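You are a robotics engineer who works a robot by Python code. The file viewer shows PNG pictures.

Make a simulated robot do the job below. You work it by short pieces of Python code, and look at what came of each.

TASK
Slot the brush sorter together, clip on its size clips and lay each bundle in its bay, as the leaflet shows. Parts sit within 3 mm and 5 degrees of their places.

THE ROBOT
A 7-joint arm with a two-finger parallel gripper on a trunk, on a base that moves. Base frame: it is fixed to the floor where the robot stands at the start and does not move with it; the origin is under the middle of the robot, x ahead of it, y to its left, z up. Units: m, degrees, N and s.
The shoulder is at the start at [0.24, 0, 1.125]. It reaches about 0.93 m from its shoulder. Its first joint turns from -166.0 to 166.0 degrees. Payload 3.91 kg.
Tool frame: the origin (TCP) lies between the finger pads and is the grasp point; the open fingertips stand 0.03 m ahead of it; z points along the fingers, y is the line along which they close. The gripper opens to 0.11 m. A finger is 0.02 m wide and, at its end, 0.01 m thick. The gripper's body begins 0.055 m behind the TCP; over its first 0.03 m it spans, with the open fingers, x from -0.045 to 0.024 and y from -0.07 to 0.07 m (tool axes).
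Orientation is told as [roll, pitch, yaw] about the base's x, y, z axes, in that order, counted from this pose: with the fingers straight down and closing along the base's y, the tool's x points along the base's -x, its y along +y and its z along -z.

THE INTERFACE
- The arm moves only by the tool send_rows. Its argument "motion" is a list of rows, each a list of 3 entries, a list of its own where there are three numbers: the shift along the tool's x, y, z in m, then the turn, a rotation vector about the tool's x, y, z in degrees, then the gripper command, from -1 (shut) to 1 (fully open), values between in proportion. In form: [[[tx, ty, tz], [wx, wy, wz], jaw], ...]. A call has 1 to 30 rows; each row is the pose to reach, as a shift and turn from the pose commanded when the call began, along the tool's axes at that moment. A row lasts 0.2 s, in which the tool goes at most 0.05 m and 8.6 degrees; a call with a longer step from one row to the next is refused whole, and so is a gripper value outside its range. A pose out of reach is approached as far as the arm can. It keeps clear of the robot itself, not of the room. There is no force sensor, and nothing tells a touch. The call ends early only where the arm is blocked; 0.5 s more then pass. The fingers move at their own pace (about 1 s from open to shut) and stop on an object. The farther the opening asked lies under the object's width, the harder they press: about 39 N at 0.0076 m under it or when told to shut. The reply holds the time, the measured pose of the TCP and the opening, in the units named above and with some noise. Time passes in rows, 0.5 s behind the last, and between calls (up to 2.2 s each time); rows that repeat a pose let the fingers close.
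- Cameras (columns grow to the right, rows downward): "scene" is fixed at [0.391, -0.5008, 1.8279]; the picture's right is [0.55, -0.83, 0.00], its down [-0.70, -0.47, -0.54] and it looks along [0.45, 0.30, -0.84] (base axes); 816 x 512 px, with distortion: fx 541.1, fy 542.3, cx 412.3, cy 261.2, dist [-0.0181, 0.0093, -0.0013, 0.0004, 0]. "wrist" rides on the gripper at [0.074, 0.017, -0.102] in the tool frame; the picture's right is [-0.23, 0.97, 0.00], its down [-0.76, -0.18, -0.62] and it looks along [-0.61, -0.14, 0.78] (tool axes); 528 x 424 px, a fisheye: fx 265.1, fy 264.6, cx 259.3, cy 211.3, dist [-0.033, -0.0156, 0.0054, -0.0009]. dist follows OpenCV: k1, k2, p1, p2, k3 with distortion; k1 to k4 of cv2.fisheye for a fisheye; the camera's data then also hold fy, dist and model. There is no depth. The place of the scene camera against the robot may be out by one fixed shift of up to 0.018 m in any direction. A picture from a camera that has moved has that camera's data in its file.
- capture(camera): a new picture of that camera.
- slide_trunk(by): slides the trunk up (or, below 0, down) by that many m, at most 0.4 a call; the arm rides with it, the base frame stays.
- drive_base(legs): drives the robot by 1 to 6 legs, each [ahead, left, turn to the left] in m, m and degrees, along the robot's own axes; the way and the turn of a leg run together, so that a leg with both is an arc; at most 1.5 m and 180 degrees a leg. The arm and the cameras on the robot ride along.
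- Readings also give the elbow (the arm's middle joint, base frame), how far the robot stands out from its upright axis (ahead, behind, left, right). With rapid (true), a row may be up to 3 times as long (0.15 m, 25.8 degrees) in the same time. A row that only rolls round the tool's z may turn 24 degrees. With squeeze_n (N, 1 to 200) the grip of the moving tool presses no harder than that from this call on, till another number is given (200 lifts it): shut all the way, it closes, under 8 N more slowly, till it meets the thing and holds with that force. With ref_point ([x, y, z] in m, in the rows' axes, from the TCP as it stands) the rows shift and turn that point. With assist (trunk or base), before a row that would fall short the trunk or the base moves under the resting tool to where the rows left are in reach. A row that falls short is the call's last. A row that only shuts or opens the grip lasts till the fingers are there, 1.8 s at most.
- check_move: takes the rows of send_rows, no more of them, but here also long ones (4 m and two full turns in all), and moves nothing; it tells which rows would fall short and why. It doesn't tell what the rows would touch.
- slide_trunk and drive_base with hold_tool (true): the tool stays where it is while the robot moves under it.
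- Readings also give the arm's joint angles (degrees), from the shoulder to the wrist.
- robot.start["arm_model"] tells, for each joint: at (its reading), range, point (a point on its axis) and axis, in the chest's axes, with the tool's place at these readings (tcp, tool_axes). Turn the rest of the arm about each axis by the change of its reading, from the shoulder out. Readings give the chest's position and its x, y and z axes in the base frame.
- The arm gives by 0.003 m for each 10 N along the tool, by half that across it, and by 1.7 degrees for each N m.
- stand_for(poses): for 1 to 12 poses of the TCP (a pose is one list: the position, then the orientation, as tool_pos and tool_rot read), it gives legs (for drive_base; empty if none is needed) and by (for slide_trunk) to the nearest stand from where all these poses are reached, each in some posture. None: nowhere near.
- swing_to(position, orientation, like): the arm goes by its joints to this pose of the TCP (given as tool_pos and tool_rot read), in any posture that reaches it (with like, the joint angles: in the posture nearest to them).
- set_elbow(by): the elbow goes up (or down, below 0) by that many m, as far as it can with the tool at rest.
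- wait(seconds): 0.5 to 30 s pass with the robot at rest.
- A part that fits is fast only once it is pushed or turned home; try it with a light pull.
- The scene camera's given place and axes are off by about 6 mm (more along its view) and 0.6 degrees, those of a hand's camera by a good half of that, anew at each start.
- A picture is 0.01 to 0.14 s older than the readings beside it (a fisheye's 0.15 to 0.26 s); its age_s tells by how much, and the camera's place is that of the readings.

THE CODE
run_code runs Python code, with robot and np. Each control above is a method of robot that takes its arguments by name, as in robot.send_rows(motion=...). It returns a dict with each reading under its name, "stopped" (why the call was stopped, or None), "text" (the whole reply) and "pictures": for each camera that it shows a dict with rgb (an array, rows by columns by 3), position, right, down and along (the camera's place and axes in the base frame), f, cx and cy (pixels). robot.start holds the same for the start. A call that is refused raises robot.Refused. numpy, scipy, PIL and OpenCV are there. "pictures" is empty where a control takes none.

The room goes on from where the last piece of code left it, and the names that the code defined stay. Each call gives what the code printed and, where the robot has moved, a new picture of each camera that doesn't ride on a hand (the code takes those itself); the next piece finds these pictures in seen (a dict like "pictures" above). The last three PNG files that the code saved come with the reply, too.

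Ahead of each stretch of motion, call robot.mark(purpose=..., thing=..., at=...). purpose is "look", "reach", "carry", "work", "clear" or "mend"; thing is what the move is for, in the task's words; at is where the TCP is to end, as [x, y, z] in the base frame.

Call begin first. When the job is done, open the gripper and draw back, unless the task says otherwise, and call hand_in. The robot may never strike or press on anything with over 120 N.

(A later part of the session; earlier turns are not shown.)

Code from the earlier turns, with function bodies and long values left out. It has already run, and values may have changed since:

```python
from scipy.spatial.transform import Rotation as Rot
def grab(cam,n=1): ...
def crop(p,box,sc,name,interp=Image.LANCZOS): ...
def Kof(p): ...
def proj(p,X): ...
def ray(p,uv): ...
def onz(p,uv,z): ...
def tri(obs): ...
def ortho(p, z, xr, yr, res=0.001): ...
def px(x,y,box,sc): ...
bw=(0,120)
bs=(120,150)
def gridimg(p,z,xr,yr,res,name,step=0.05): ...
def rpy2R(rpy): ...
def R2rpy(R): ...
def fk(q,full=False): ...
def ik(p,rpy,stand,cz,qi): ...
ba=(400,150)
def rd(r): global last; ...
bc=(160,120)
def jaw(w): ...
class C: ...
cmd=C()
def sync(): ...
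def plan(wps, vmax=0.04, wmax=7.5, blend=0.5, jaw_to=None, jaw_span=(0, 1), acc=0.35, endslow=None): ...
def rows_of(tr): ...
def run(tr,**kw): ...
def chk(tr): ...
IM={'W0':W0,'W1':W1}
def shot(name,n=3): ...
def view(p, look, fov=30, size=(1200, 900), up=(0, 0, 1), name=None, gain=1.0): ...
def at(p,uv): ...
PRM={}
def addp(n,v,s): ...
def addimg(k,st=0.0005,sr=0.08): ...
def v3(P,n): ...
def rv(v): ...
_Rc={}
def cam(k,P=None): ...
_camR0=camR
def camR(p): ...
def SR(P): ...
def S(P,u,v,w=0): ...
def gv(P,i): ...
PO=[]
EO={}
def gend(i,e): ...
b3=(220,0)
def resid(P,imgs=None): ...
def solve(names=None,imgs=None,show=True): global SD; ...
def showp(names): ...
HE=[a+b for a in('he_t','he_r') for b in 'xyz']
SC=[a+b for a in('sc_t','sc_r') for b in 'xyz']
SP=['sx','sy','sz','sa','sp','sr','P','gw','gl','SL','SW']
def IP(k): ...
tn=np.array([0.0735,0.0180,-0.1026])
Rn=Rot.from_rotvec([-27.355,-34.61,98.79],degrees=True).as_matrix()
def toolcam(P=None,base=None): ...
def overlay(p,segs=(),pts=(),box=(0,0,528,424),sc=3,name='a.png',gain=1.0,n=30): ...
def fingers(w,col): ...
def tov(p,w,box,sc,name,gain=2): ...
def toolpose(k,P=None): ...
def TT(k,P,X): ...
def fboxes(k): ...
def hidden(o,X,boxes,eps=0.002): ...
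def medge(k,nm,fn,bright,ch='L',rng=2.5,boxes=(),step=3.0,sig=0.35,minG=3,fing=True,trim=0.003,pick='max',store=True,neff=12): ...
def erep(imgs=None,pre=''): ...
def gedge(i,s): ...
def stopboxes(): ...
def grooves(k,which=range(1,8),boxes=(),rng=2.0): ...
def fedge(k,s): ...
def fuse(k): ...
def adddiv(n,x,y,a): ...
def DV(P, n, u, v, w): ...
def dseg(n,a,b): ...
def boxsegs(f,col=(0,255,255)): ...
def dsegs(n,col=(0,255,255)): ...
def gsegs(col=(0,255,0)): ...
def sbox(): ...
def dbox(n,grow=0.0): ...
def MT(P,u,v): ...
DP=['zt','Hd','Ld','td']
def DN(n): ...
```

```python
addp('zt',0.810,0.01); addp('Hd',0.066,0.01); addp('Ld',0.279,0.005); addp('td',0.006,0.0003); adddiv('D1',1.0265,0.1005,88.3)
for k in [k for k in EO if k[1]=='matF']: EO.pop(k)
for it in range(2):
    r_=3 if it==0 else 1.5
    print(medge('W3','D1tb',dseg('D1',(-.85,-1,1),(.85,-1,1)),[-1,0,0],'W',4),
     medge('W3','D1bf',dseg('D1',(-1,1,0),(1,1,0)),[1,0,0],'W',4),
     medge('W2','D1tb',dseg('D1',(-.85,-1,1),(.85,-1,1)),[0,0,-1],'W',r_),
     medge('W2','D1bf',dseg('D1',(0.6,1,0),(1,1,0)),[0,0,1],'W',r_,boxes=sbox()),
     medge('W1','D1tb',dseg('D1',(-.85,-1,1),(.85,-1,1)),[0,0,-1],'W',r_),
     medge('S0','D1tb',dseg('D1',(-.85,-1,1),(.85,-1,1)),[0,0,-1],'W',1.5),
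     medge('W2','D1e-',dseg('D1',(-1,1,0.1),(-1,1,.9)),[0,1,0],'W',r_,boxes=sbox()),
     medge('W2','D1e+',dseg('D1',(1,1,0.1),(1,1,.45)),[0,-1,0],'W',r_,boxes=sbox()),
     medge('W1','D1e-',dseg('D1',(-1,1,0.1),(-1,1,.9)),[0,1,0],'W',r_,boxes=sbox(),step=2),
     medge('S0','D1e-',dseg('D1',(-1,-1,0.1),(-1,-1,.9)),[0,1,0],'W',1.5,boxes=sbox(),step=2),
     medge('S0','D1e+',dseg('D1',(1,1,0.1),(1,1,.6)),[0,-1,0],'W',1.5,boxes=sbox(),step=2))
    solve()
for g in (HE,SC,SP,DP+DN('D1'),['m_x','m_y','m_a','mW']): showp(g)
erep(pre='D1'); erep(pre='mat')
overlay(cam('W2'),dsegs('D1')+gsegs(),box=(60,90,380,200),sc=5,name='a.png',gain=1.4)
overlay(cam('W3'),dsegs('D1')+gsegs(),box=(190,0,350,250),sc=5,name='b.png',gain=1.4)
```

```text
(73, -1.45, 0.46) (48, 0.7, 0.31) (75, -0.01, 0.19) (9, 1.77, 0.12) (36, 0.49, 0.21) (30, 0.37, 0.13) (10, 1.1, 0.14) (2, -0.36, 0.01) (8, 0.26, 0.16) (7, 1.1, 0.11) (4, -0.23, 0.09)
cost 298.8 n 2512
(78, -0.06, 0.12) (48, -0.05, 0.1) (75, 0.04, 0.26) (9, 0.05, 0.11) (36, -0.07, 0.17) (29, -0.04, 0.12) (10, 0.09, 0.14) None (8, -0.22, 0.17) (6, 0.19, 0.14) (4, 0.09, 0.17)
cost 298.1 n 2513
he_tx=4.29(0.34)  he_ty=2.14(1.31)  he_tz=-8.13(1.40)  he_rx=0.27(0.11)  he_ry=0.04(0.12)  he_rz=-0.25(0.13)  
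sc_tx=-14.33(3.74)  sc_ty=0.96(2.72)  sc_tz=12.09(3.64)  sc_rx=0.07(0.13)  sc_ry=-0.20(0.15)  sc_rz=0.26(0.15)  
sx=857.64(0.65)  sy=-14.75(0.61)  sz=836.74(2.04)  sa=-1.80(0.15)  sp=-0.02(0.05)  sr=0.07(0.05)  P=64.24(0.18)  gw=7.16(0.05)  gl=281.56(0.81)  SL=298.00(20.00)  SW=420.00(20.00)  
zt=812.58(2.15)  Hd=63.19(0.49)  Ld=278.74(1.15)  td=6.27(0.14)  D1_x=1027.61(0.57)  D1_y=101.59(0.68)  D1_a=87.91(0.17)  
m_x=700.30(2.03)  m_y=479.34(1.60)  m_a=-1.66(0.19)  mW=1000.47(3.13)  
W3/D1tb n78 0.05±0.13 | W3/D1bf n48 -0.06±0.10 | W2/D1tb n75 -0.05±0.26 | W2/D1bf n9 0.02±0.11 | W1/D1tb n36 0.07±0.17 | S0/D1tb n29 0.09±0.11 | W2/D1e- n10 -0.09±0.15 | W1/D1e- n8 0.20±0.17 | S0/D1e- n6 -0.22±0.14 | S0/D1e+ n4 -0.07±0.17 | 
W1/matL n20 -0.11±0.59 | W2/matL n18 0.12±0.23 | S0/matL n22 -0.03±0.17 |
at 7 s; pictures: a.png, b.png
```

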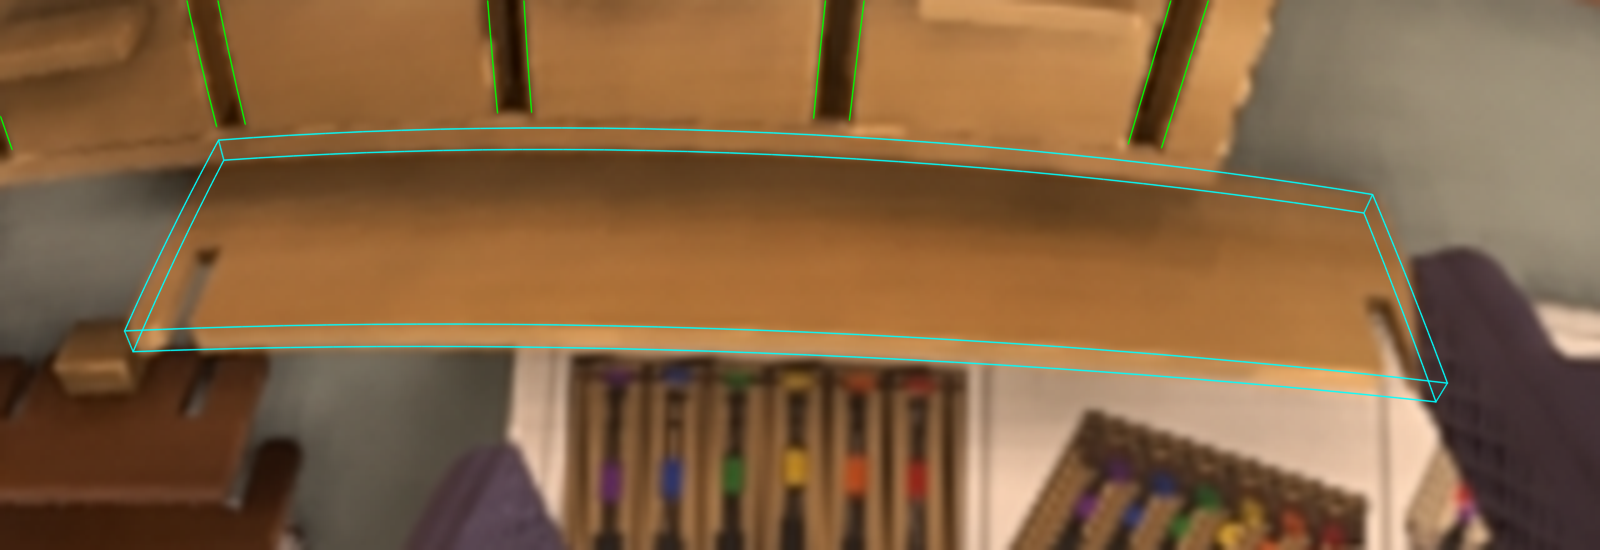

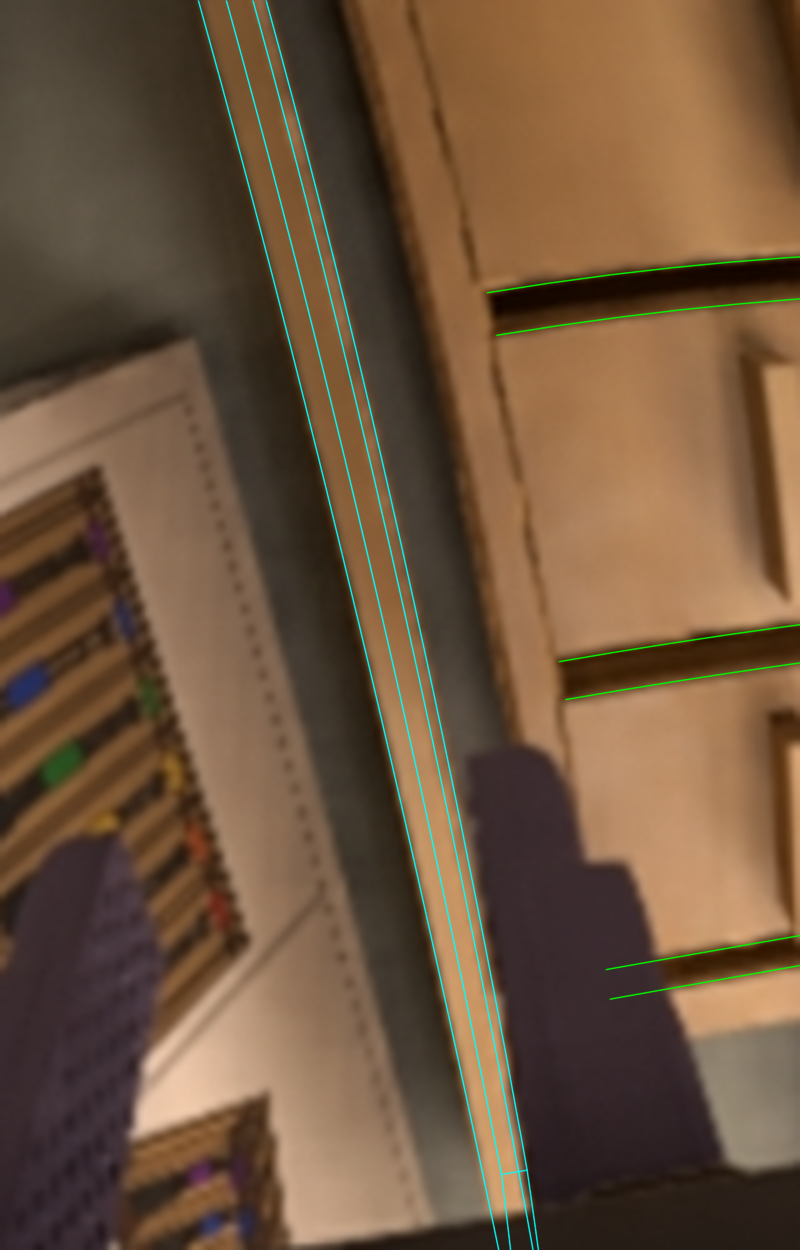

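```python
def cmp(k):
    t,R=toolpose(k); p=IM[k]
    s='%s fit %s %s | read %s %s'%(k,t.round(4),R2rpy(R).round(2),((p['tool_pos']-t)*1000).round(1),Rot.from_matrix(rpy2R(p['tool_rot'])@R.T).as_rotvec(degrees=True).round(2))
    if 'cmdp' in p: s+=' | cmd %s %s'%(((p['cmdp']-t)*1000).round(1),Rot.from_matrix(p['cmdR']@R.T).as_rotvec(degrees=True).round(2))
    print(s)
for k in('W1','W2','W3'): cmp(k)
c0=cam('S0'); ztop=PRM['zt']+PRM['Hd']
bb=(380,250)
ends={'D2':((658,197,ba),(1303,535,ba)),'D3':((785,190,ba),(1442,528,ba)),'D4':((317,340,ba),(972,682,ba)),'D5':((420,428,ba),(1092,797,ba)),'D6':((942,172,bb),(533,790,bb)),'D7':((1150,405,bb),(738,1090,bb))}
for n,(a,b) in ends.items():
    A=onz(c0,px(a[0],a[1],a[2],6),ztop)[0]; B=onz(c0,px(b[0],b[1],b[2],6),ztop)[0]; m=(A+B)/2; ang=np.degrees(np.arctan2(*(A-B)[1::-1]))
    print(n,m,ang,np.linalg.norm(A-B)); adddiv(n,m[0],m[1],ang)
sg=sum([dsegs(n) for n in ends],[])
overlay(c0,sg,box=(400,150,660,340),sc=6,name='a.png')
overlay(c0,sg,box=(440,260,620,460),sc=6,name='b.png')
```

```text
W1 fit [0.8068 0.0407 1.0894] [ 0.02 -0.13  0.59] | read [-0.7 -1.   0.1] [-0.02  0.13 -0.29]
W2 fit [0.9546 0.1208 0.9754] [  0.13 -19.77  19.94] | read [ 0.5  0.4 -0.5] [ 0.02 -0.13  0.15] | cmd [ 0.4 -0.8 -0.4] [-0.04 -0.26  0.02]
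W3 fit [1.0409 0.0957 0.9342] [ 0.11  0.11 88.35] | read [-0.9 -0.4  0.6] [0.11 0.09 0.05] | cmd [-0.9 -0.7  0.8] [ 0.11 -0.11  0.15]
D2 [ 1.1944 -0.3542  0.8758] 87.05185420427827 0.2722057290835576
D3 [ 1.225  -0.3946  0.8758] 87.13365061485766 0.2735675121931864
D4 [ 1.0655 -0.2803  0.8758] 89.1033570579817 0.27272413081304353
D5 [ 1.048  -0.3345  0.8758] 87.9044621417192 0.2740786485465623
D6 [ 0.8656 -0.3864  0.8758] -1.1302717576709265 0.2706700479600937
D7 [ 0.8208 -0.4841  0.8758] -1.334411057257059 0.2738057001570183
at 7 s; pictures: a.png, b.png
```

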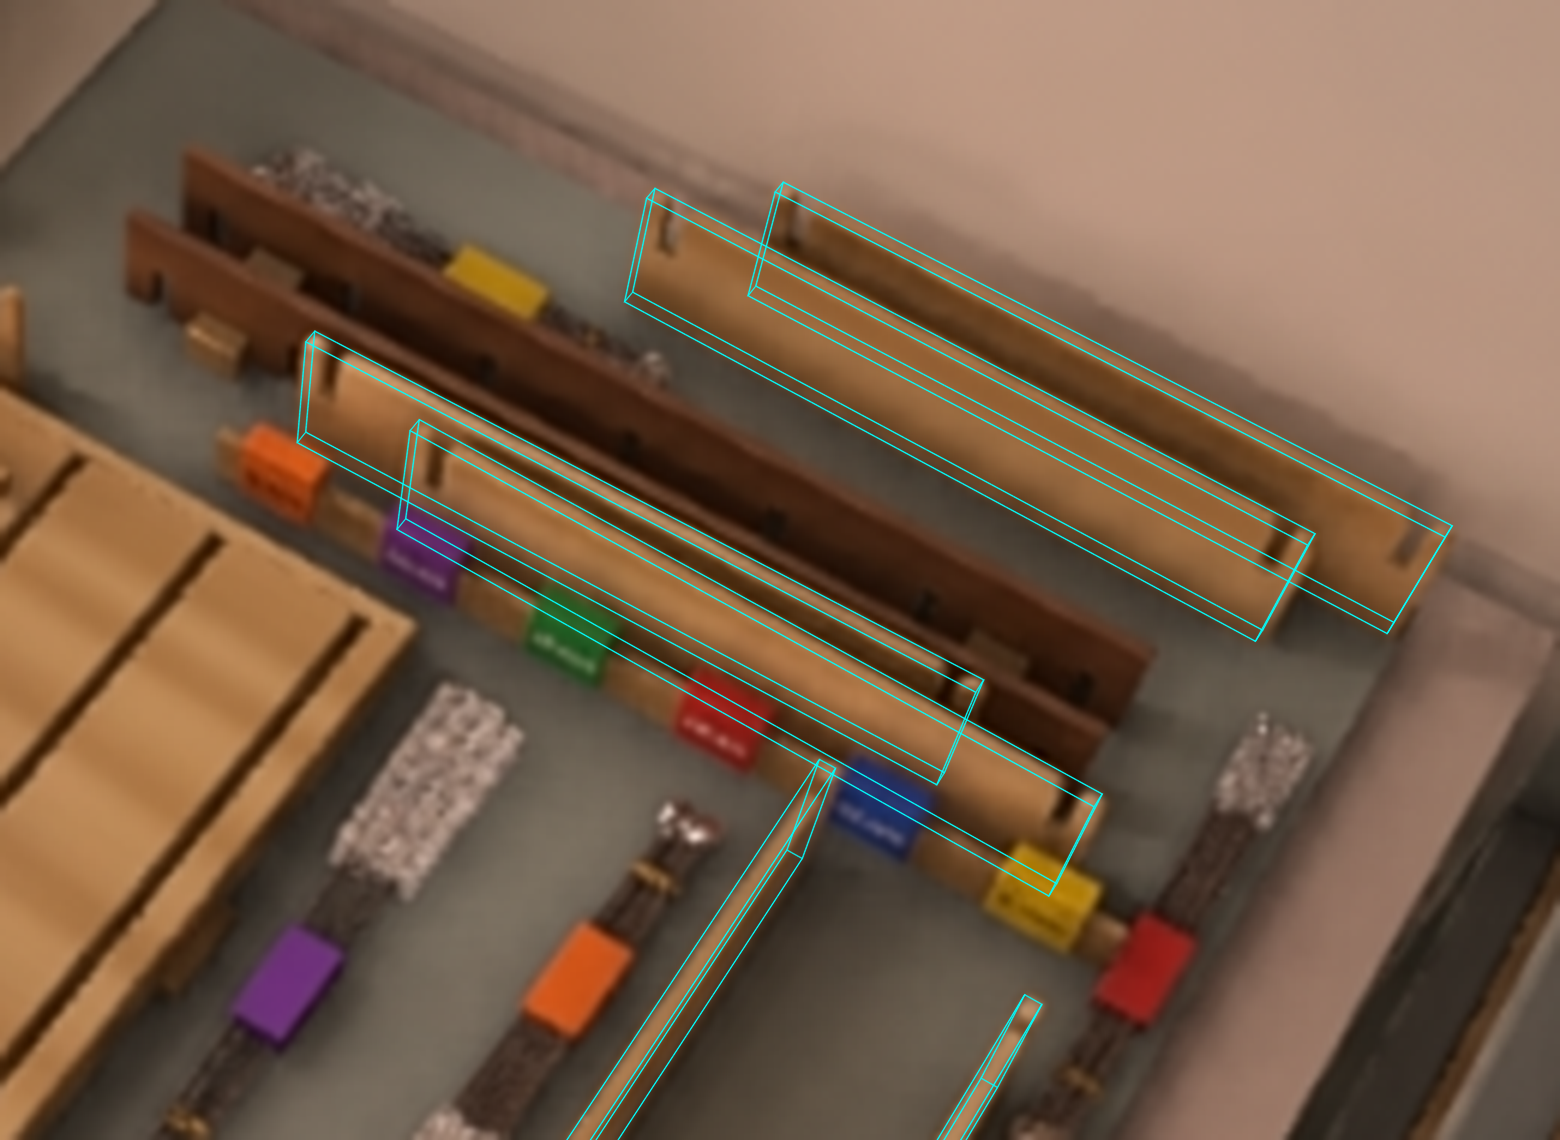

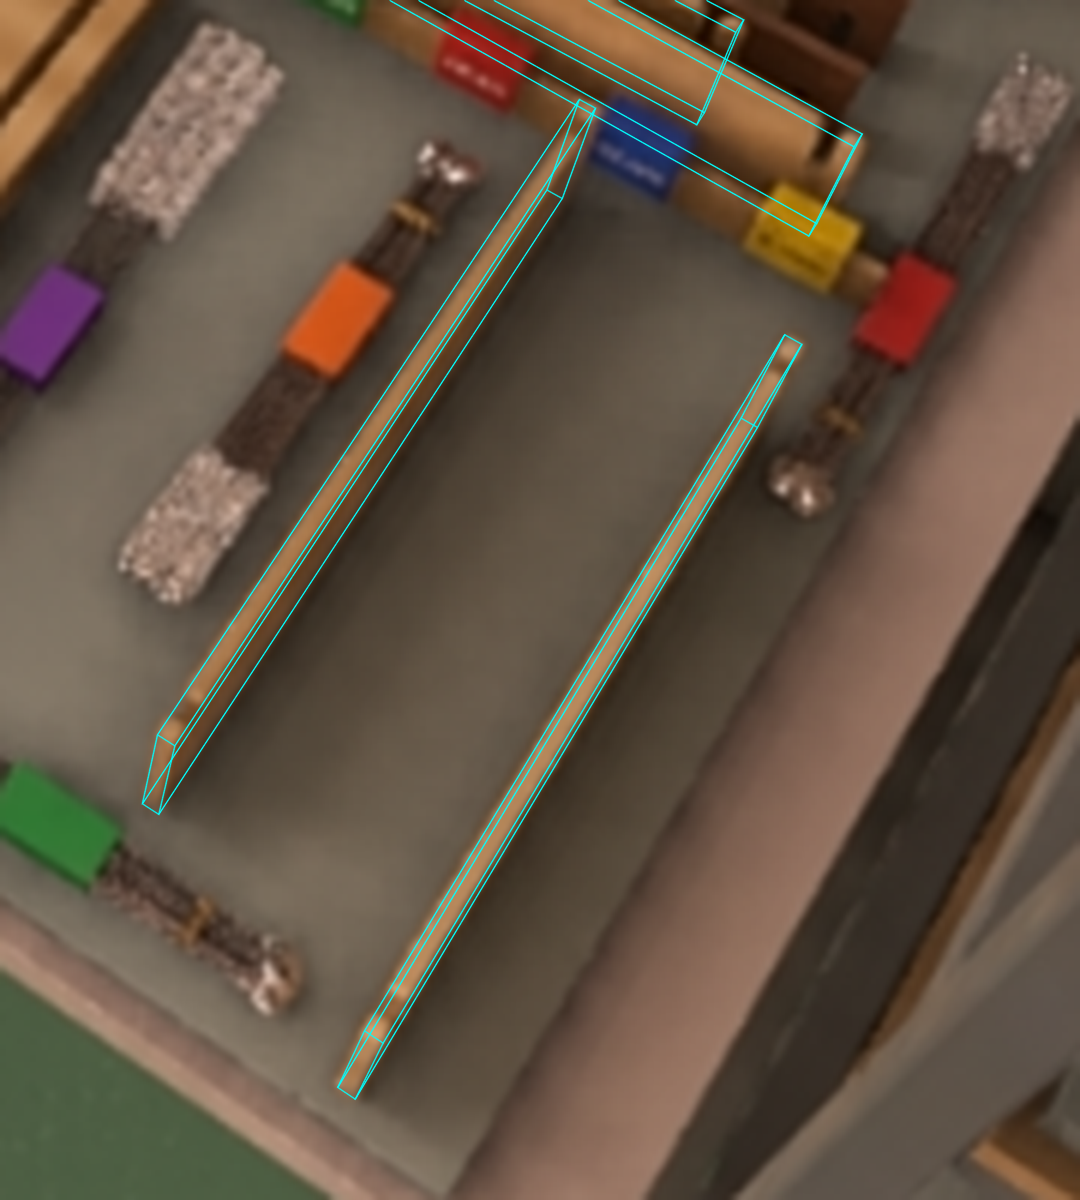

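```python
def tocmd(k,p,R,rot=True):
    t,Rf=toolpose(k); im=IM[k]
    dR=im['cmdR']@Rf.T if rot else np.eye(3)
    return np.array(p)+(im['cmdp']-t), dR@R
def hold(j,n=1): return [(cmd.p.copy(),cmd.R.copy(),j)]*n
def then(tr,j,n=1): return tr+[(tr[-1][0],tr[-1][1],j)]*n
g=DV(PRM,'D1',0,0,1)-[0,0,0.002]
pc,Rc_=tocmd('W3',g,rpy2R([0,0,np.degrees(PRM['D1_a'])]))
print(pc,R2rpy(Rc_))
robot.mark(purpose='reach',thing='divider',at=[float(a) for a in pc])
tr=plan([(pc+[0,0,0.035],Rc_,0.025),(pc,Rc_,0.02)],jaw_to=jaw(0.024),jaw_span=(0.3,0.9))
tr=then(tr,-1)
run(tr)
def snap(k,n=4,st=0.0005,sr=0.12):
    p=shot(k,n); fuse(k); addimg(k,st,sr); return p
p=snap('W4')
overlay(cam('W4'),dsegs('D1')+gsegs(),name='a.png',gain=1.4)
```

```text
[1.0267 0.1009 0.8745] [-0.1042 -0.1118 88.0601]
t 9.6 stop None pos [1.0275, 0.1019, 0.8745] rot [0.1, -0.1, 88.0] w 0.0055 q [-77.4, 83.4, 90.5, 97.9, 96.6, 90.6, 71.8] base [0.3238, -0.1486, 0.3] chest z 1.1215
   rows 6 err mm [ 0.8  1.  -0. ] deg [ 0.2   0.01 -0.06]
at 10 s; pictures: scene, a.png
```

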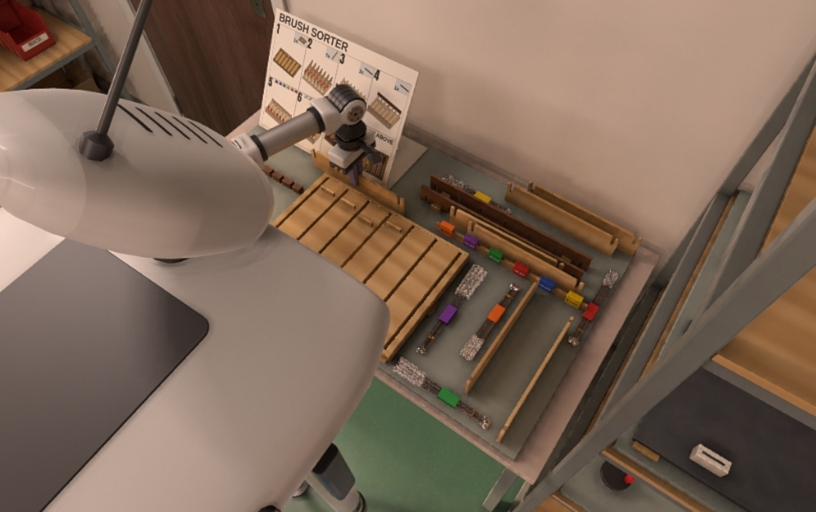

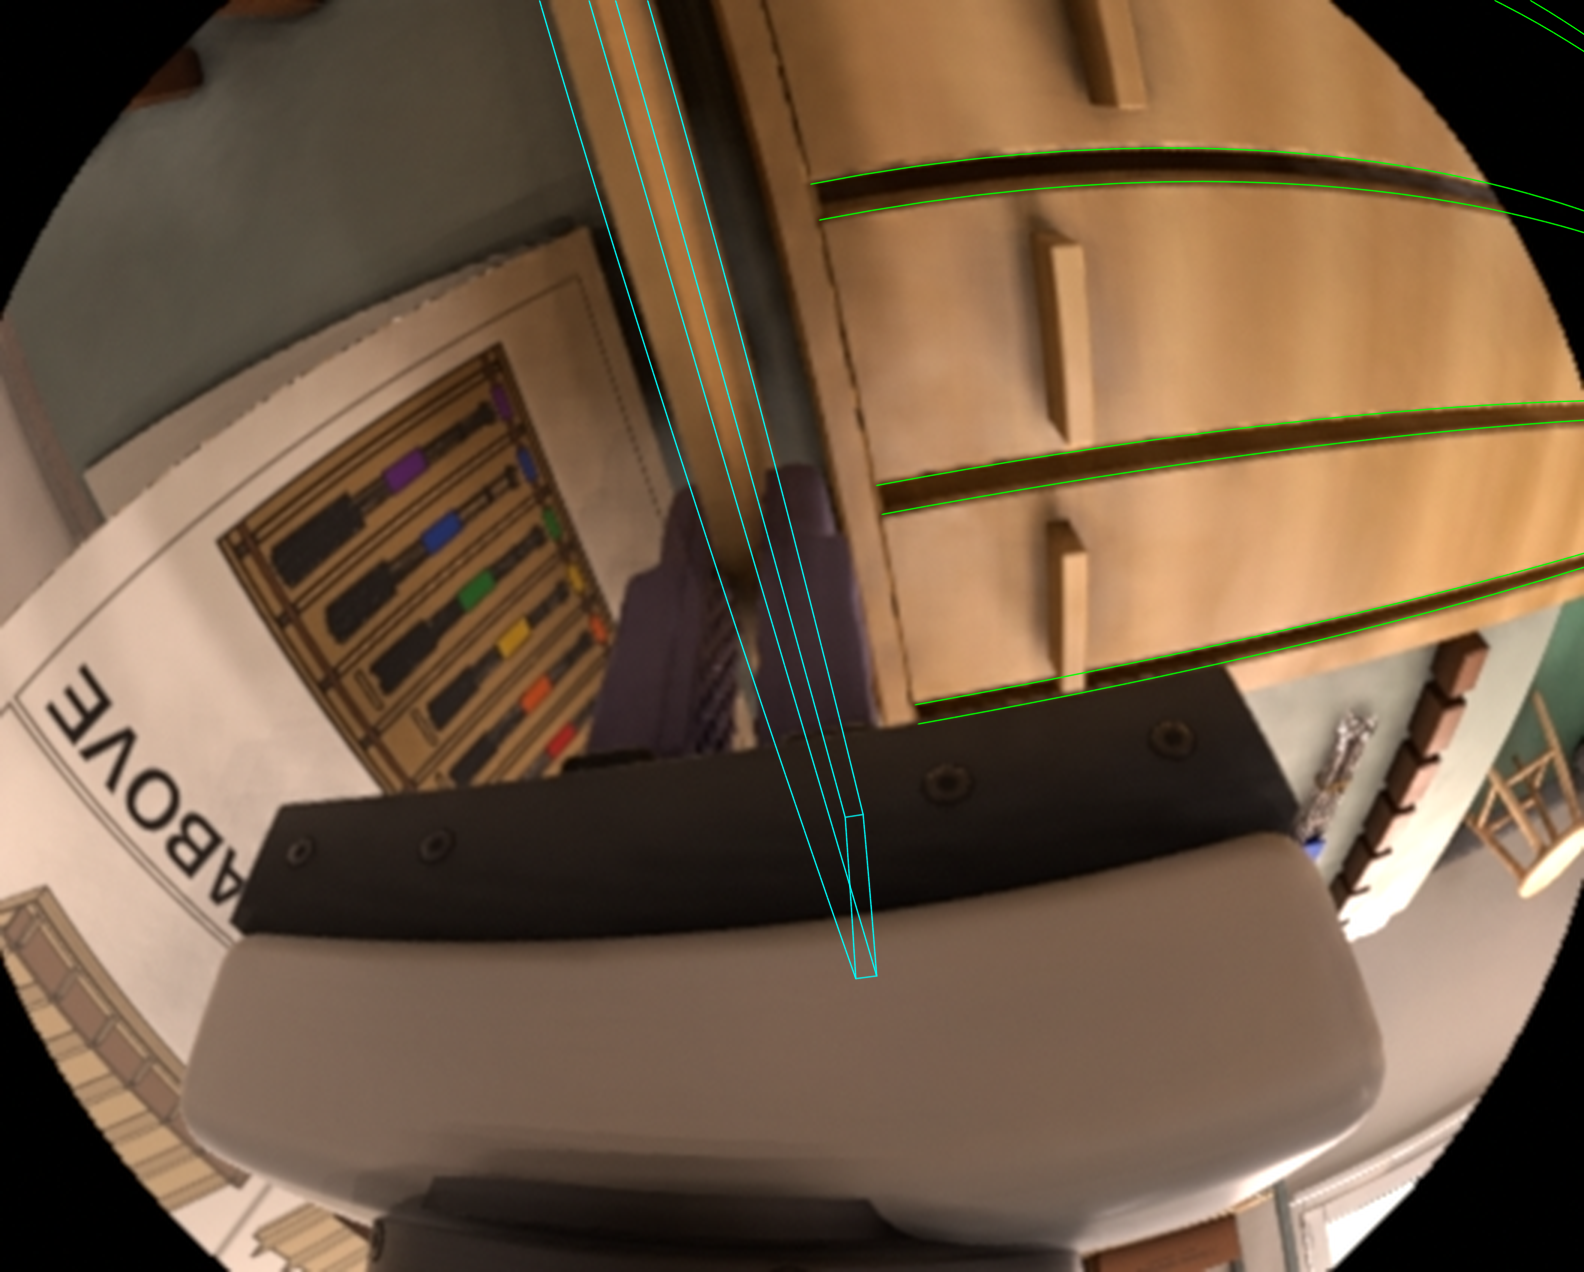

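```python
W4=IM['W4']
addp('sl',0.020,0.003); addp('st',0.005,0.002); addp('sh',0.012,0.005)
for i,u in((1,0.108),(2,0.108),(3,0.090),(4,0.112)): addp('su%d'%i,u,0.02)
def ST(P,i,a,b,w): return S(P,P['su%d'%i]+a*P['st']/2,(gv(P,i)+gv(P,i+1))/2+b*P['sl'],w*P['sh'])
def stsegs(): return sum([boxsegs(lambda a,b,w:ST(PRM,i,a,b,w),(255,255,0)) for i in range(1,5)],[])
# top corners picked in W3 / W4 / W2
for k,i,a,b,uv in [('W3',2,1,-1,px(677,401,b3,5.5)),('W3',2,-1,-1,px(716,400,b3,5.5)),('W3',1,1,-1,px(706,815,b3,5.5)),('W3',1,-1,-1,px(737,814,b3,5.5)),('W3',1,-1,1,px(746,1033,b3,5.5)),('W3',1,1,1,px(712,1036,b3,5.5)),('W3',3,-1,1,px(796,224,b3,5.5)),('W3',3,1,1,px(757,226,b3,5.5)),
 ('W4',2,1,-1,px(1051,246,(0,0),3)),('W4',2,-1,-1,px(1083,244,(0,0),3)),('W4',1,1,-1,px(1061,553,(0,0),3)),('W4',1,-1,-1,px(1086,551,(0,0),3)),('W4',3,-1,1,px(1148,107,(0,0),3)),
 ('W2',1,1,-1,px(1120,425,(0,0),4.6)),('W2',1,1,1,px(1322,447,(0,0),4.6)),('W2',3,1,-1,px(468,368,(0,0),4.6)),('W2',3,1,1,px(655,347,(0,0),4.6)),('W2',4,1,-1,px(250,492,(0,0),4.6)),('W2',4,1,1,px(395,468,(0,0),4.6))]:
    PO.append((k,(lambda i,a,b:lambda P:ST(P,i,a,b,1))(i,a,b),uv,0.8))
def stopboxes():
    R=SR(PRM); return [(ST(PRM,i,0,0,0.5),R,np.array([PRM['st']/2+0.002,PRM['sl']+0.002,PRM['sh']/2+0.002])) for i in range(1,5)]
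def gends(k,which=range(1,8),boxes=(),rng=2.5,ee=(-1,1)):
    for i in which:
        for e in ee:
            medge(k,'e%d%+d'%(i,e),(lambda i,e:lambda P:(S(P,e*P['gl']/2,gv(P,i)-0.003),S(P,e*P['gl']/2,gv(P,i)+0.003)))(i,e),SR(PRM)@[e,0,0],'L',rng,list(boxes)+stopboxes(),step=0.7,trim=0.0016,minG=5,pick='bright',sig=0.45,neff=1)
# held board in the tool frame
def addheld(n,top,Hh='Hd'):
    addp(n+'_hy',0,0.0003); addp(n+'_h_a',0,np.radians(0.08)); addp(n+'_h_l',0,np.radians(0.15)); HT[n]=top
HT={}
def HB(P,n,x,v,z,th='td'):   # tool-frame point on face v of the held board
    return [x,P[n+'_hy']+v*P[th]/2+x*P[n+'_h_a']+(z-0.015)*P[n+'_h_l'],z]
def hedge(k,n,v,w,x0=0.012,x1=0.12,Hh='Hd',th='td'):
    return lambda P:tuple(TT(k,P,[HB(P,n,x,v,HT[n]+(1-w)*P[Hh],th) for x in(x0,x1)]))
def heldbox(k,n,Hh='Hd',Ll='Ld',g=0.0012):
    t,R=toolpose(k); return (t+R@[0,0,HT[n]+PRM[Hh]/2],R,np.array([PRM[Ll]/2,PRM['td']/2+g,PRM[Hh]/2]))
grooves('W4',rng=2.5); gends('W4',rng=3)
solve(IP('W4')+['sl','st','sh','su1','su2','su3','su4'],imgs=['W2','W3','W4'])
t,R=toolpose('W4'); loc=R.T@(DV(PRM,'D1',0,0,1)-t); print('divider top centre in tool',loc)
addheld('H1',loc[2])
for it in range(2):
    grooves('W4'); 
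    for k in('W1','W2','W3','W4'): gends(k)
    t,R=toolpose('W4')
    print(medge('W4','Htb',hedge('W4','H1',-1,1),R@[0,1,0],'W',3),medge('W4','Hbf',hedge('W4','H1',1,0),R@[0,-1,0],'W',3))
    solve()
for g in (HE,SP,DP+DN('D1'),['sl','st','sh','su1','su2','su3','su4'],['H1_hy','H1_h_a','H1_h_l','f_y']): showp(g)
for k in('W1','W2','W3','W4'): cmp(k)
t,R=toolpose('W4'); print('divider top centre in tool',R.T@(DV(PRM,'D1',0,0,1)-t))
erep(['W4']); erep(pre='e')
overlay(cam('W4'),[hedge('W4','H1',v,w)(PRM) for v in(-1,1) for w in(0,1)]+gsegs()+stsegs(),box=(160,0,460,260),sc=5,name='a.png',gain=1.3)
# leaflet flat view
c=cam('W4'); q=[px(*a,(0,0),3) for a in[(217,541),(500,343)]]
A=tri([(cam('W4'),px(217,541,(0,0),3)),(cam('W2'),px(515,654,(0,0),3)),(cam('W3'),px(436,389,(0,0),3))]); B=tri([(cam('W4'),px(500,343,(0,0),3)),(cam('W3'),px(629,280,(0,0),3))]); print(A,B)
```

```text
cost 303.1 n 1448
divider top centre in tool [ 0.0002 -0.0009 -0.0021]
(61, 2.02, 0.54) (44, -0.98, 0.36)
cost 424.4 n 3146
(61, 0.0, 0.16) (43, 0.03, 0.11)
cost 423.9 n 3144
he_tx=3.86(0.24)  he_ty=2.74(0.77)  he_tz=-9.01(0.85)  he_rx=0.18(0.10)  he_ry=0.19(0.08)  he_rz=-0.50(0.08)  
sx=858.38(0.51)  sy=-15.14(0.53)  sz=837.90(1.20)  sa=-1.60(0.10)  sp=-0.01(0.05)  sr=0.03(0.05)  P=64.26(0.15)  gw=7.50(0.04)  gl=282.28(0.65)  SL=298.00(20.00)  SW=420.00(20.00)  
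zt=813.93(1.34)  Hd=63.11(0.46)  Ld=278.83(1.07)  td=6.19(0.13)  D1_x=1027.96(0.43)  D1_y=101.79(0.63)  D1_a=88.12(0.12)  
sl=20.17(0.19)  st=5.91(0.35)  sh=14.22(0.39)  su1=102.41(0.37)  su2=99.77(0.40)  su3=84.87(0.45)  su4=108.71(0.82)  
H1_hy=0.07(0.21)  H1_h_a=0.06(0.07)  H1_h_l=-0.06(0.12)  f_y=1.02(0.20)  
W1 fit [0.8068 0.0405 1.0894] [ 0.03 -0.11  0.51] | read [-0.7 -0.8  0.1] [-0.03  0.11 -0.21]
W2 fit [0.9548 0.121  0.9754] [  0.24 -19.81  19.84] | read [ 0.3  0.2 -0.5] [-0.09 -0.13  0.21] | cmd [ 0.2 -1.  -0.4] [-0.15 -0.26  0.08]
W3 fit [1.041  0.0958 0.9343] [ 0.1   0.13 88.27] | read [-1.  -0.5  0.5] [0.13 0.1  0.13] | cmd [-1.  -0.8  0.7] [ 0.12 -0.1   0.23]
W4 fit [1.027  0.1019 0.8735] [ 0.04 -0.15 88.22] | read [ 0.5 -0.   1. ] [-0.05  0.06 -0.22] | cmd [-0.3 -1.   1. ] [-0.04 -0.15 -0.16]
divider top centre in tool [ 0.0001 -0.0009 -0.0035]
W4/g1-1 n66 0.41±0.07 | W4/g1+1 n32 -0.39±0.36 | W4/g2-1 n66 0.60±0.26 | W4/g2+1 n73 -0.72±0.15 | W4/g3-1 n66 0.30±0.10 | W4/g3+1 n68 -0.39±0.09 | W4/e2+1 n6 0.35±0.77 | W4/e3+1 n7 0.69±0.07 | W4/Htb n61 0.02±0.16 | W4/Hbf n43 -0.03±0.10 | 
W1/e1-1 n3 -0.07±0.04 | W1/e2-1 n4 -0.01±0.10 | W1/e2+1 n3 -0.79±0.03 | W1/e3-1 n4 0.16±0.18 | W1/e3+1 n3 0.48±0.11 | W1/e4-1 n3 0.12±0.01 | W1/e4+1 n3 -0.49±0.02 | W1/e5-1 n3 -0.38±0.07 | W1/e5+1 n3 0.40±0.05 | W1/e6-1 n3 -0.32±0.02 | W1/e6+1 n2 0.40±0.05 | W1/e7-1 n2 -0.19±0.01 | W2/e1+1 n4 -0.28±0.03 | W2/e2+1 n5 0.05±0.03 | W2/e3+1 n4 -0.30±0.03 | W2/e4+1 n4 0.09±0.01 | W2/e5+1 n3 1.80±0.13 | W2/e6+1 n2 0.25±0.01 | W3/e1-1 n3 -0.49±0.07 | W3/e2+1 n5 -0.02±0.07 | W3/e3+1 n5 -0.23±0.07 | W4/e2+1 n6 0.35±0.77 | W4/e3+1 n7 0.69±0.07 | 
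(array([1.0965, 0.0517, 0.902 ]), [array([-0.9,  0.4]), array([-0.1, -0.4]), array([0.3, 0.3])]) (array([1.0659, 0.0536, 0.8399]), [array([-0.1, -0.2]), array([0.1, 0.1])])
at 10 s; pictures: a.png
```

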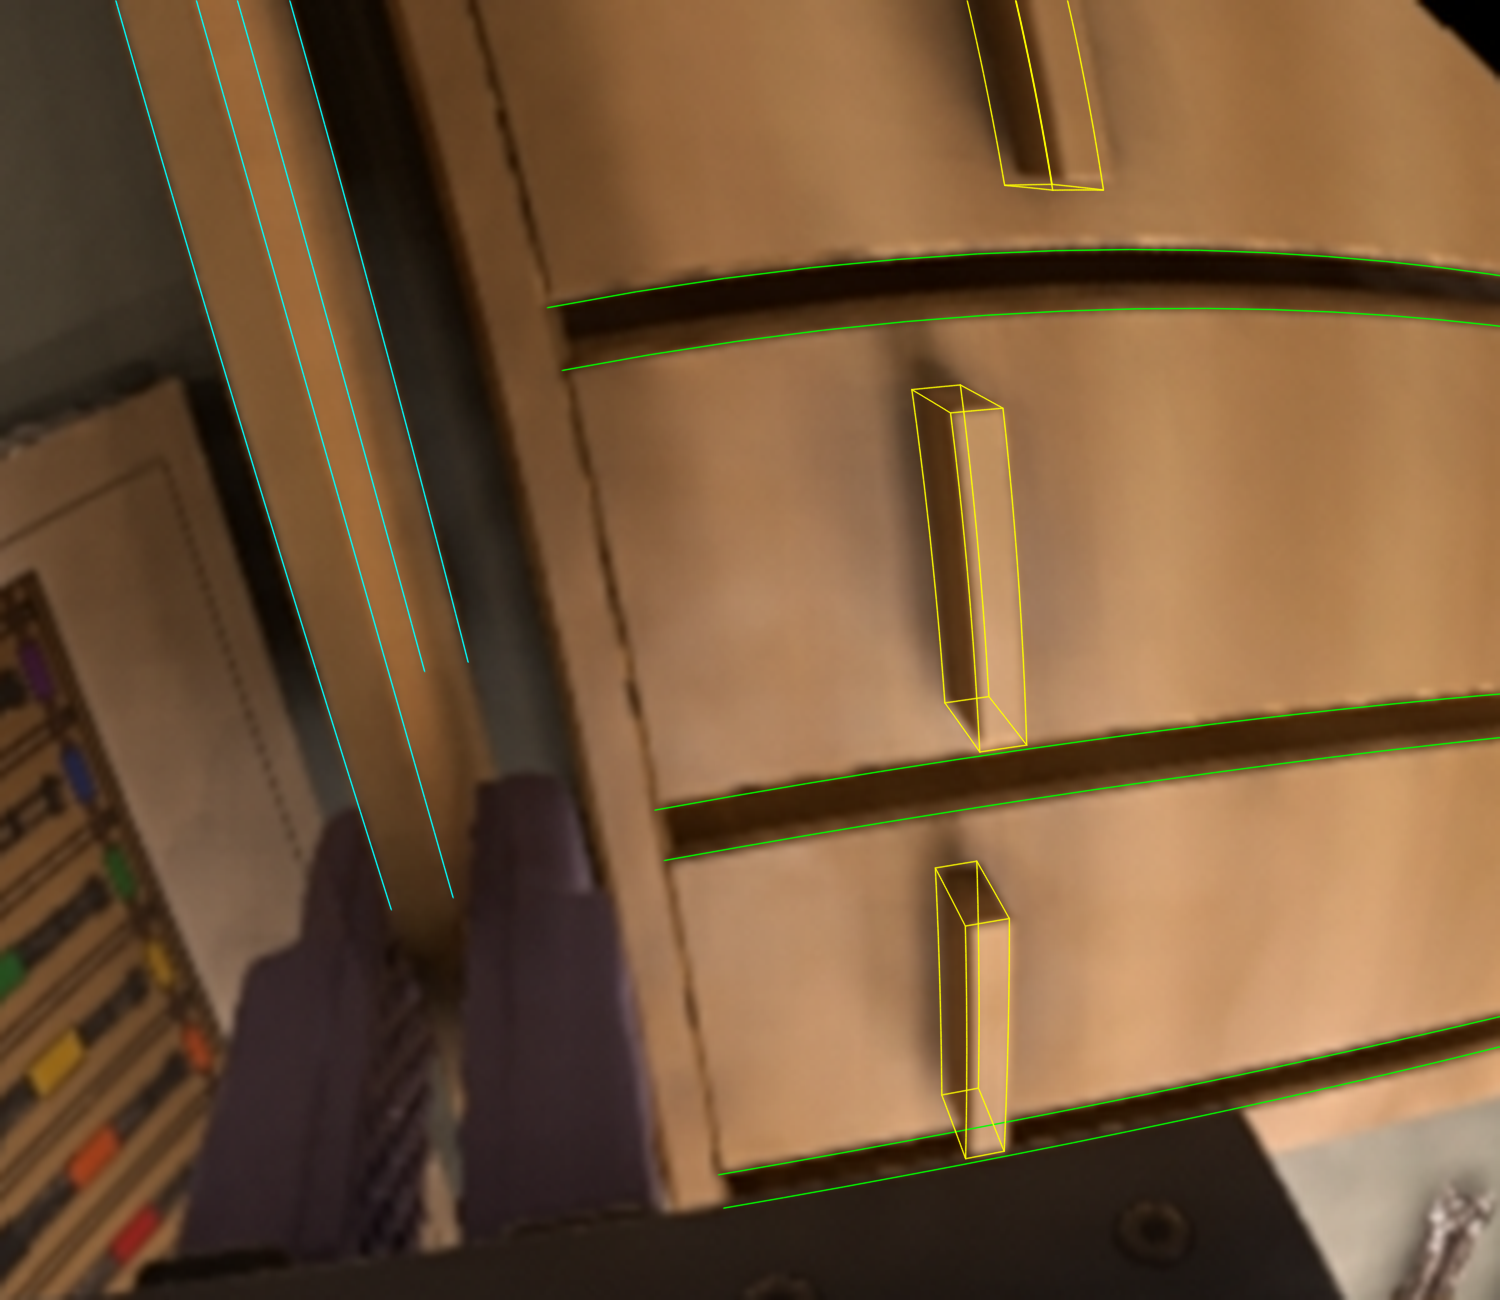

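```python
HT['H1']=-0.0035
def off_avg(keys):
    dp=[];dr=[]
    for k in keys:
        t,R=toolpose(k); dp.append(IM[k]['cmdp']-t); dr.append(Rot.from_matrix(IM[k]['cmdR']@R.T).as_rotvec())
    return np.mean(dp,0),rv(np.mean(dr,0))
def gpose(i,n,gap,u=0.0,flip=False):
    R=SR(PRM)@rpy2R([0,0,180 if flip else 0])
    return S(PRM,u,gv(PRM,i),gap+HT[n]+PRM['Hd']),R
dp,dR=off_avg(['W2','W3','W4'])
p,R=gpose(1,'H1',0.006); p=p+dp; print(p,R2rpy(R))
up=cmd.p+[0,0,0.055]
tr=plan([(up,cmd.R,0.025),([0.97,0.125,0.935],[0,0,62]),(p+[0,0,0.028],R),(p,R,0.015)])
print(len(tr)); chk(tr)
```

```text
[0.8634 0.1766 0.904 ] [ 0.0308 -0.0086 -1.5997]
18
every row is in reach
at 10 s; pictures: scene
```

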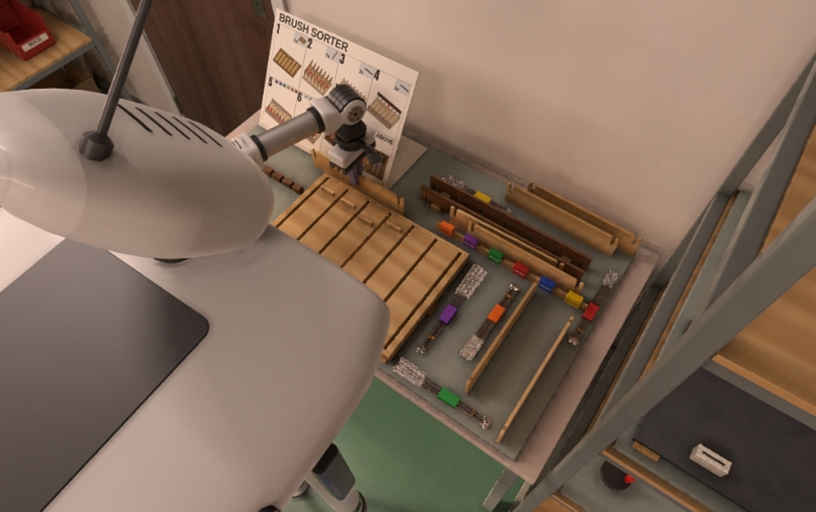

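```python
robot.mark(purpose='carry',thing='divider',at=[float(a) for a in p])
run(tr)
pp=snap('W5')
def held_segs(k,n): return [hedge(k,n,v,w,x0=-0.14,x1=0.14)(PRM) for v in(-1,1) for w in(0,1)]
overlay(cam('W5'),held_segs('W5','H1')+gsegs()+stsegs(),name='a.png',gain=1.3)
```

```text
t 13.6 stop None pos [0.8627, 0.1778, 0.9029] rot [-0.1, -0.2, -1.5] w 0.0054 q [-105.6, 85.2, 88.9, 116.1, 93.8, 92.9, 171.4] base [0.3238, -0.1486, 0.3] chest z 1.122
   rows 18 err mm [-0.7  1.2 -1.1] deg [-0.13 -0.19  0.1 ]
at 14 s; pictures: scene, a.png
```

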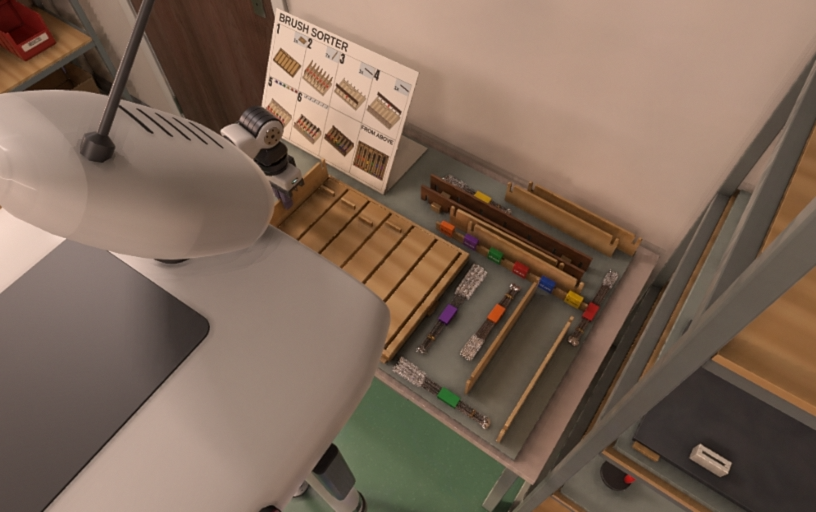

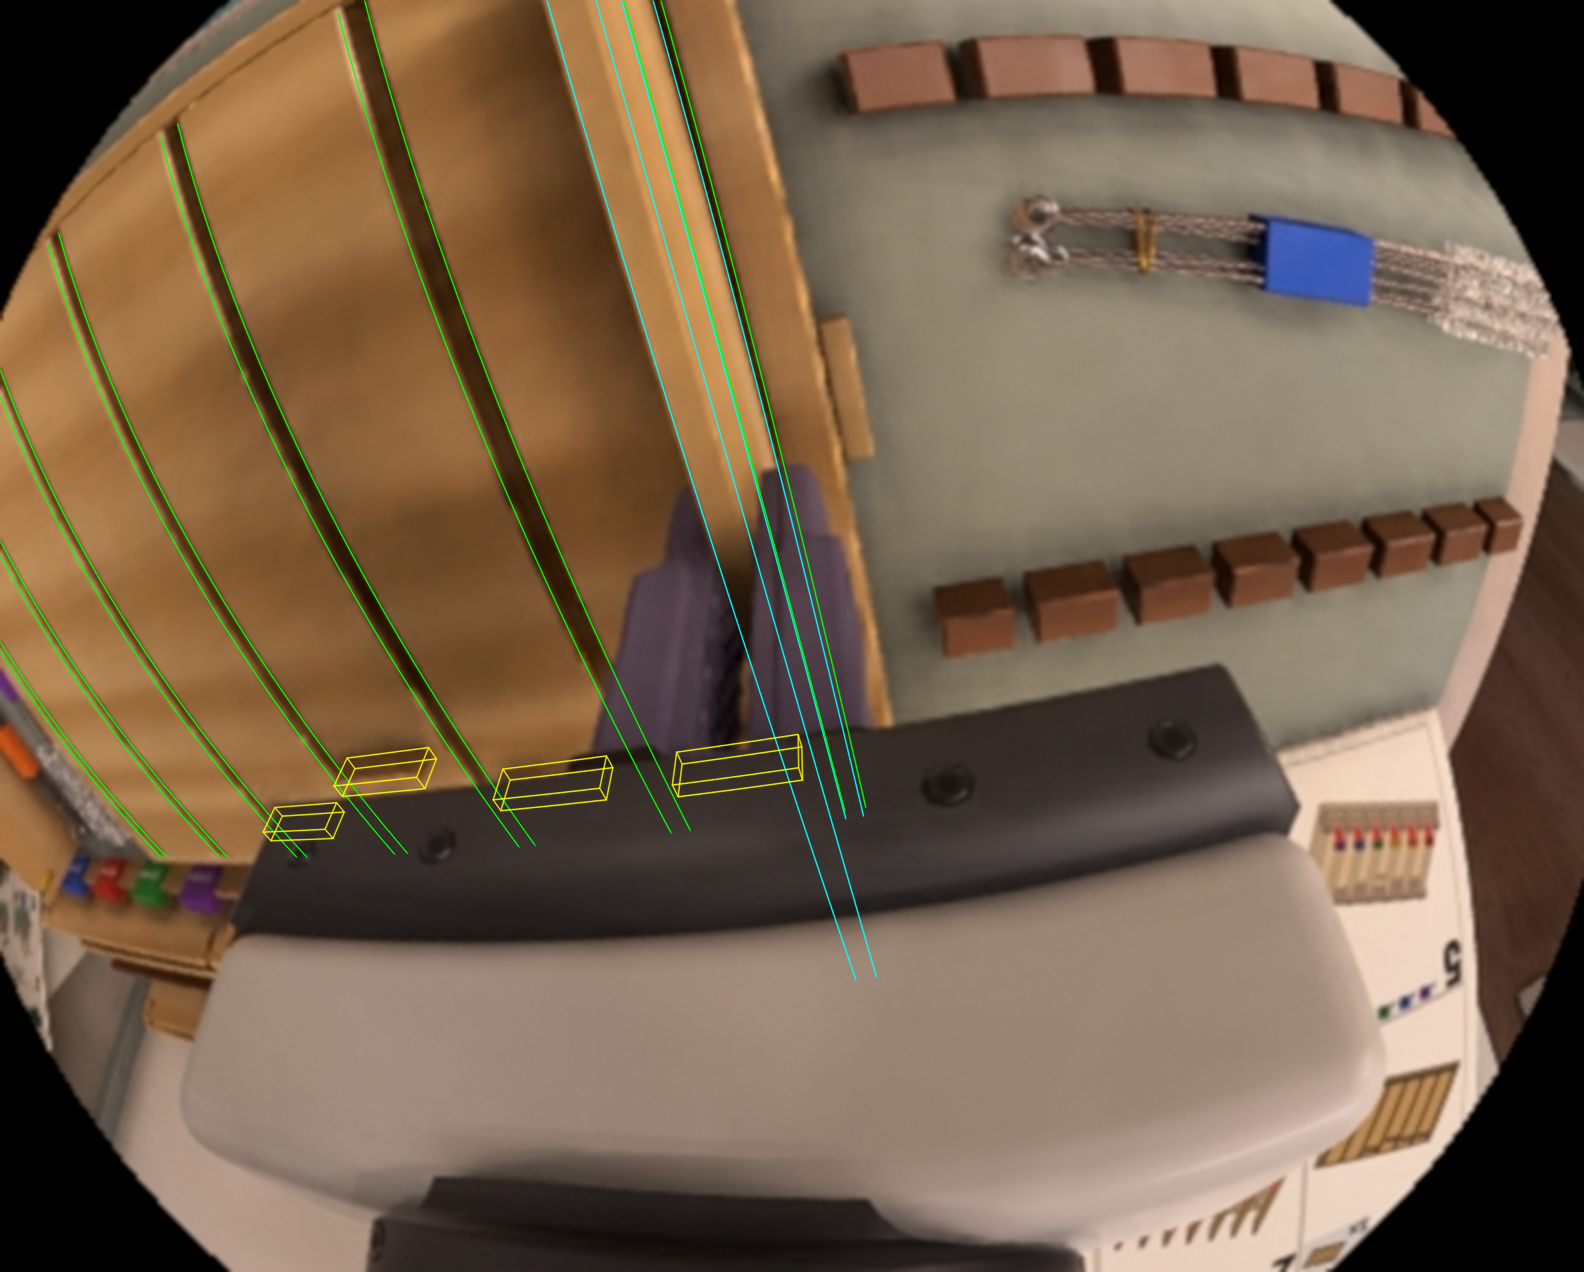

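```python
k='W5'
def local(k,extra=()): solve(IP(k)+list(extra),imgs=[k],show=False)
hb=[heldbox(k,'H1')]
for it in range(2):
    grooves(k,range(2,8),hb,rng=2.5); gends(k,range(2,8),hb,rng=3)
    local(k)
t,R=toolpose(k)
print(medge(k,'Htb',hedge(k,'H1',-1,1),R@[0,1,0],'L',2),medge(k,'Hbf',hedge(k,'H1',1,0),R@[0,-1,0],'L',2),medge(k,'g1+1',gedge(1,1),SR(PRM)@[0,1,0],'L',2,store=False))
solve()
for g in (HE,SP,DP+DN('D1'),['H1_hy','H1_h_a','H1_h_l','f_y']): showp(g)
for kk in('W1','W2','W3','W4','W5'): cmp(kk)
erep([k])
def inS(X): return (np.array(X)-S(PRM,0,0,0))@SR(PRM)
def report(k,n,i,hx=0.0):
    for x in(-1,1):
        X=inS(TT(k,PRM,HB(PRM,n,hx+x*PRM['Ld']/2,0,HT[n]+PRM['Hd']))); print('bottom end',((X-[0,gv(PRM,i),0])*1000).round(2))
    X=inS(TT(k,PRM,HB(PRM,n,hx,0,HT[n]))); print('top mid',((X-[0,gv(PRM,i),0])*1000).round(2))
report(k,'H1',1)
overlay(cam(k),gsegs()+held_segs(k,'H1'),box=(100,0,300,160),sc=8,name='a.png',gain=1.3)
crop(IM[k],(100,0,300,160),8,'b.png')
S1=grab('scene',5); IM['S1']=S1
def heldall(k,n,hx=0): return boxsegs(lambda u,v,w:TT(k,PRM,HB(PRM,n,hx+u*PRM['Ld']/2,v,HT[n]+(1-w)*PRM['Hd'])))
overlay(cam('S1'),gsegs()+heldall(k,'H1'),box=(260,140,360,240),sc=12,name='c.png')
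```

```text
(61, -0.85, 0.28) (44, 0.61, 0.13) (49, 0.43, 0.27)
cost 618.8 n 3919
he_tx=3.97(0.23)  he_ty=3.02(0.75)  he_tz=-9.50(0.83)  he_rx=0.14(0.08)  he_ry=0.15(0.08)  he_rz=-0.49(0.07)  
sx=857.90(0.49)  sy=-15.15(0.50)  sz=838.12(1.14)  sa=-1.68(0.09)  sp=-0.02(0.05)  sr=0.04(0.05)  P=64.31(0.14)  gw=7.36(0.04)  gl=282.60(0.61)  SL=298.00(20.00)  SW=420.00(20.00)  
zt=814.14(1.28)  Hd=63.16(0.45)  Ld=279.08(1.04)  td=6.18(0.13)  D1_x=1027.83(0.41)  D1_y=101.65(0.60)  D1_a=88.05(0.11)  
H1_hy=-0.01(0.20)  H1_h_a=0.02(0.07)  H1_h_l=-0.10(0.12)  f_y=1.03(0.19)  
W1 fit [0.8065 0.0405 1.0894] [ 0.07 -0.07  0.46] | read [-0.4 -0.8  0.1] [-0.07  0.07 -0.16]
W2 fit [0.9547 0.121  0.9753] [  0.26 -19.78  19.81] | read [ 0.4  0.2 -0.4] [-0.1  -0.16  0.24] | cmd [ 0.3 -1.  -0.3] [-0.16 -0.29  0.11]
W3 fit [1.0409 0.0956 0.9341] [ 0.13  0.16 88.23] | read [-0.9 -0.3  0.7] [0.16 0.07 0.17] | cmd [-0.9 -0.6  0.9] [ 0.16 -0.13  0.27]
W4 fit [1.0269 0.1017 0.8734] [ 0.06 -0.13 88.18] | read [0.6 0.2 1.1] [-0.03  0.04 -0.18] | cmd [-0.2 -0.8  1.2] [-0.02 -0.16 -0.12]
W5 fit [0.8635 0.1777 0.9032] [-0.13 -0.27 -1.2 ] | read [-0.8  0.1 -0.3] [ 0.04  0.07 -0.3 ] | cmd [-0.1 -1.1  0.8] [ 0.17  0.26 -0.4 ]
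W5/g2-1 n75 -0.46±1.09 | W5/g2+1 n72 0.10±0.18 | W5/g3-1 n77 -0.59±0.75 | W5/g3+1 n78 0.40±0.16 | W5/g4-1 n63 -0.60±0.23 | W5/g4+1 n64 0.43±0.12 | W5/g5-1 n51 -0.47±0.08 | W5/g5+1 n53 0.39±0.11 | W5/g6-1 n37 -0.18±0.12 | W5/g6+1 n39 0.16±0.10 | W5/g7-1 n25 0.09±0.11 | W5/g7+1 n26 -0.02±0.06 | W5/e3-1 n4 -0.68±0.25 | W5/Htb n61 -0.74±0.17 | W5/Hbf n44 -0.41±0.06 | 
bottom end [139.77   0.89   5.93]
bottom end [-139.3    -1.35    4.68]
top mid [-0.05  0.06 68.47]
at 14 s; pictures: a.png, b.png, c.png
```

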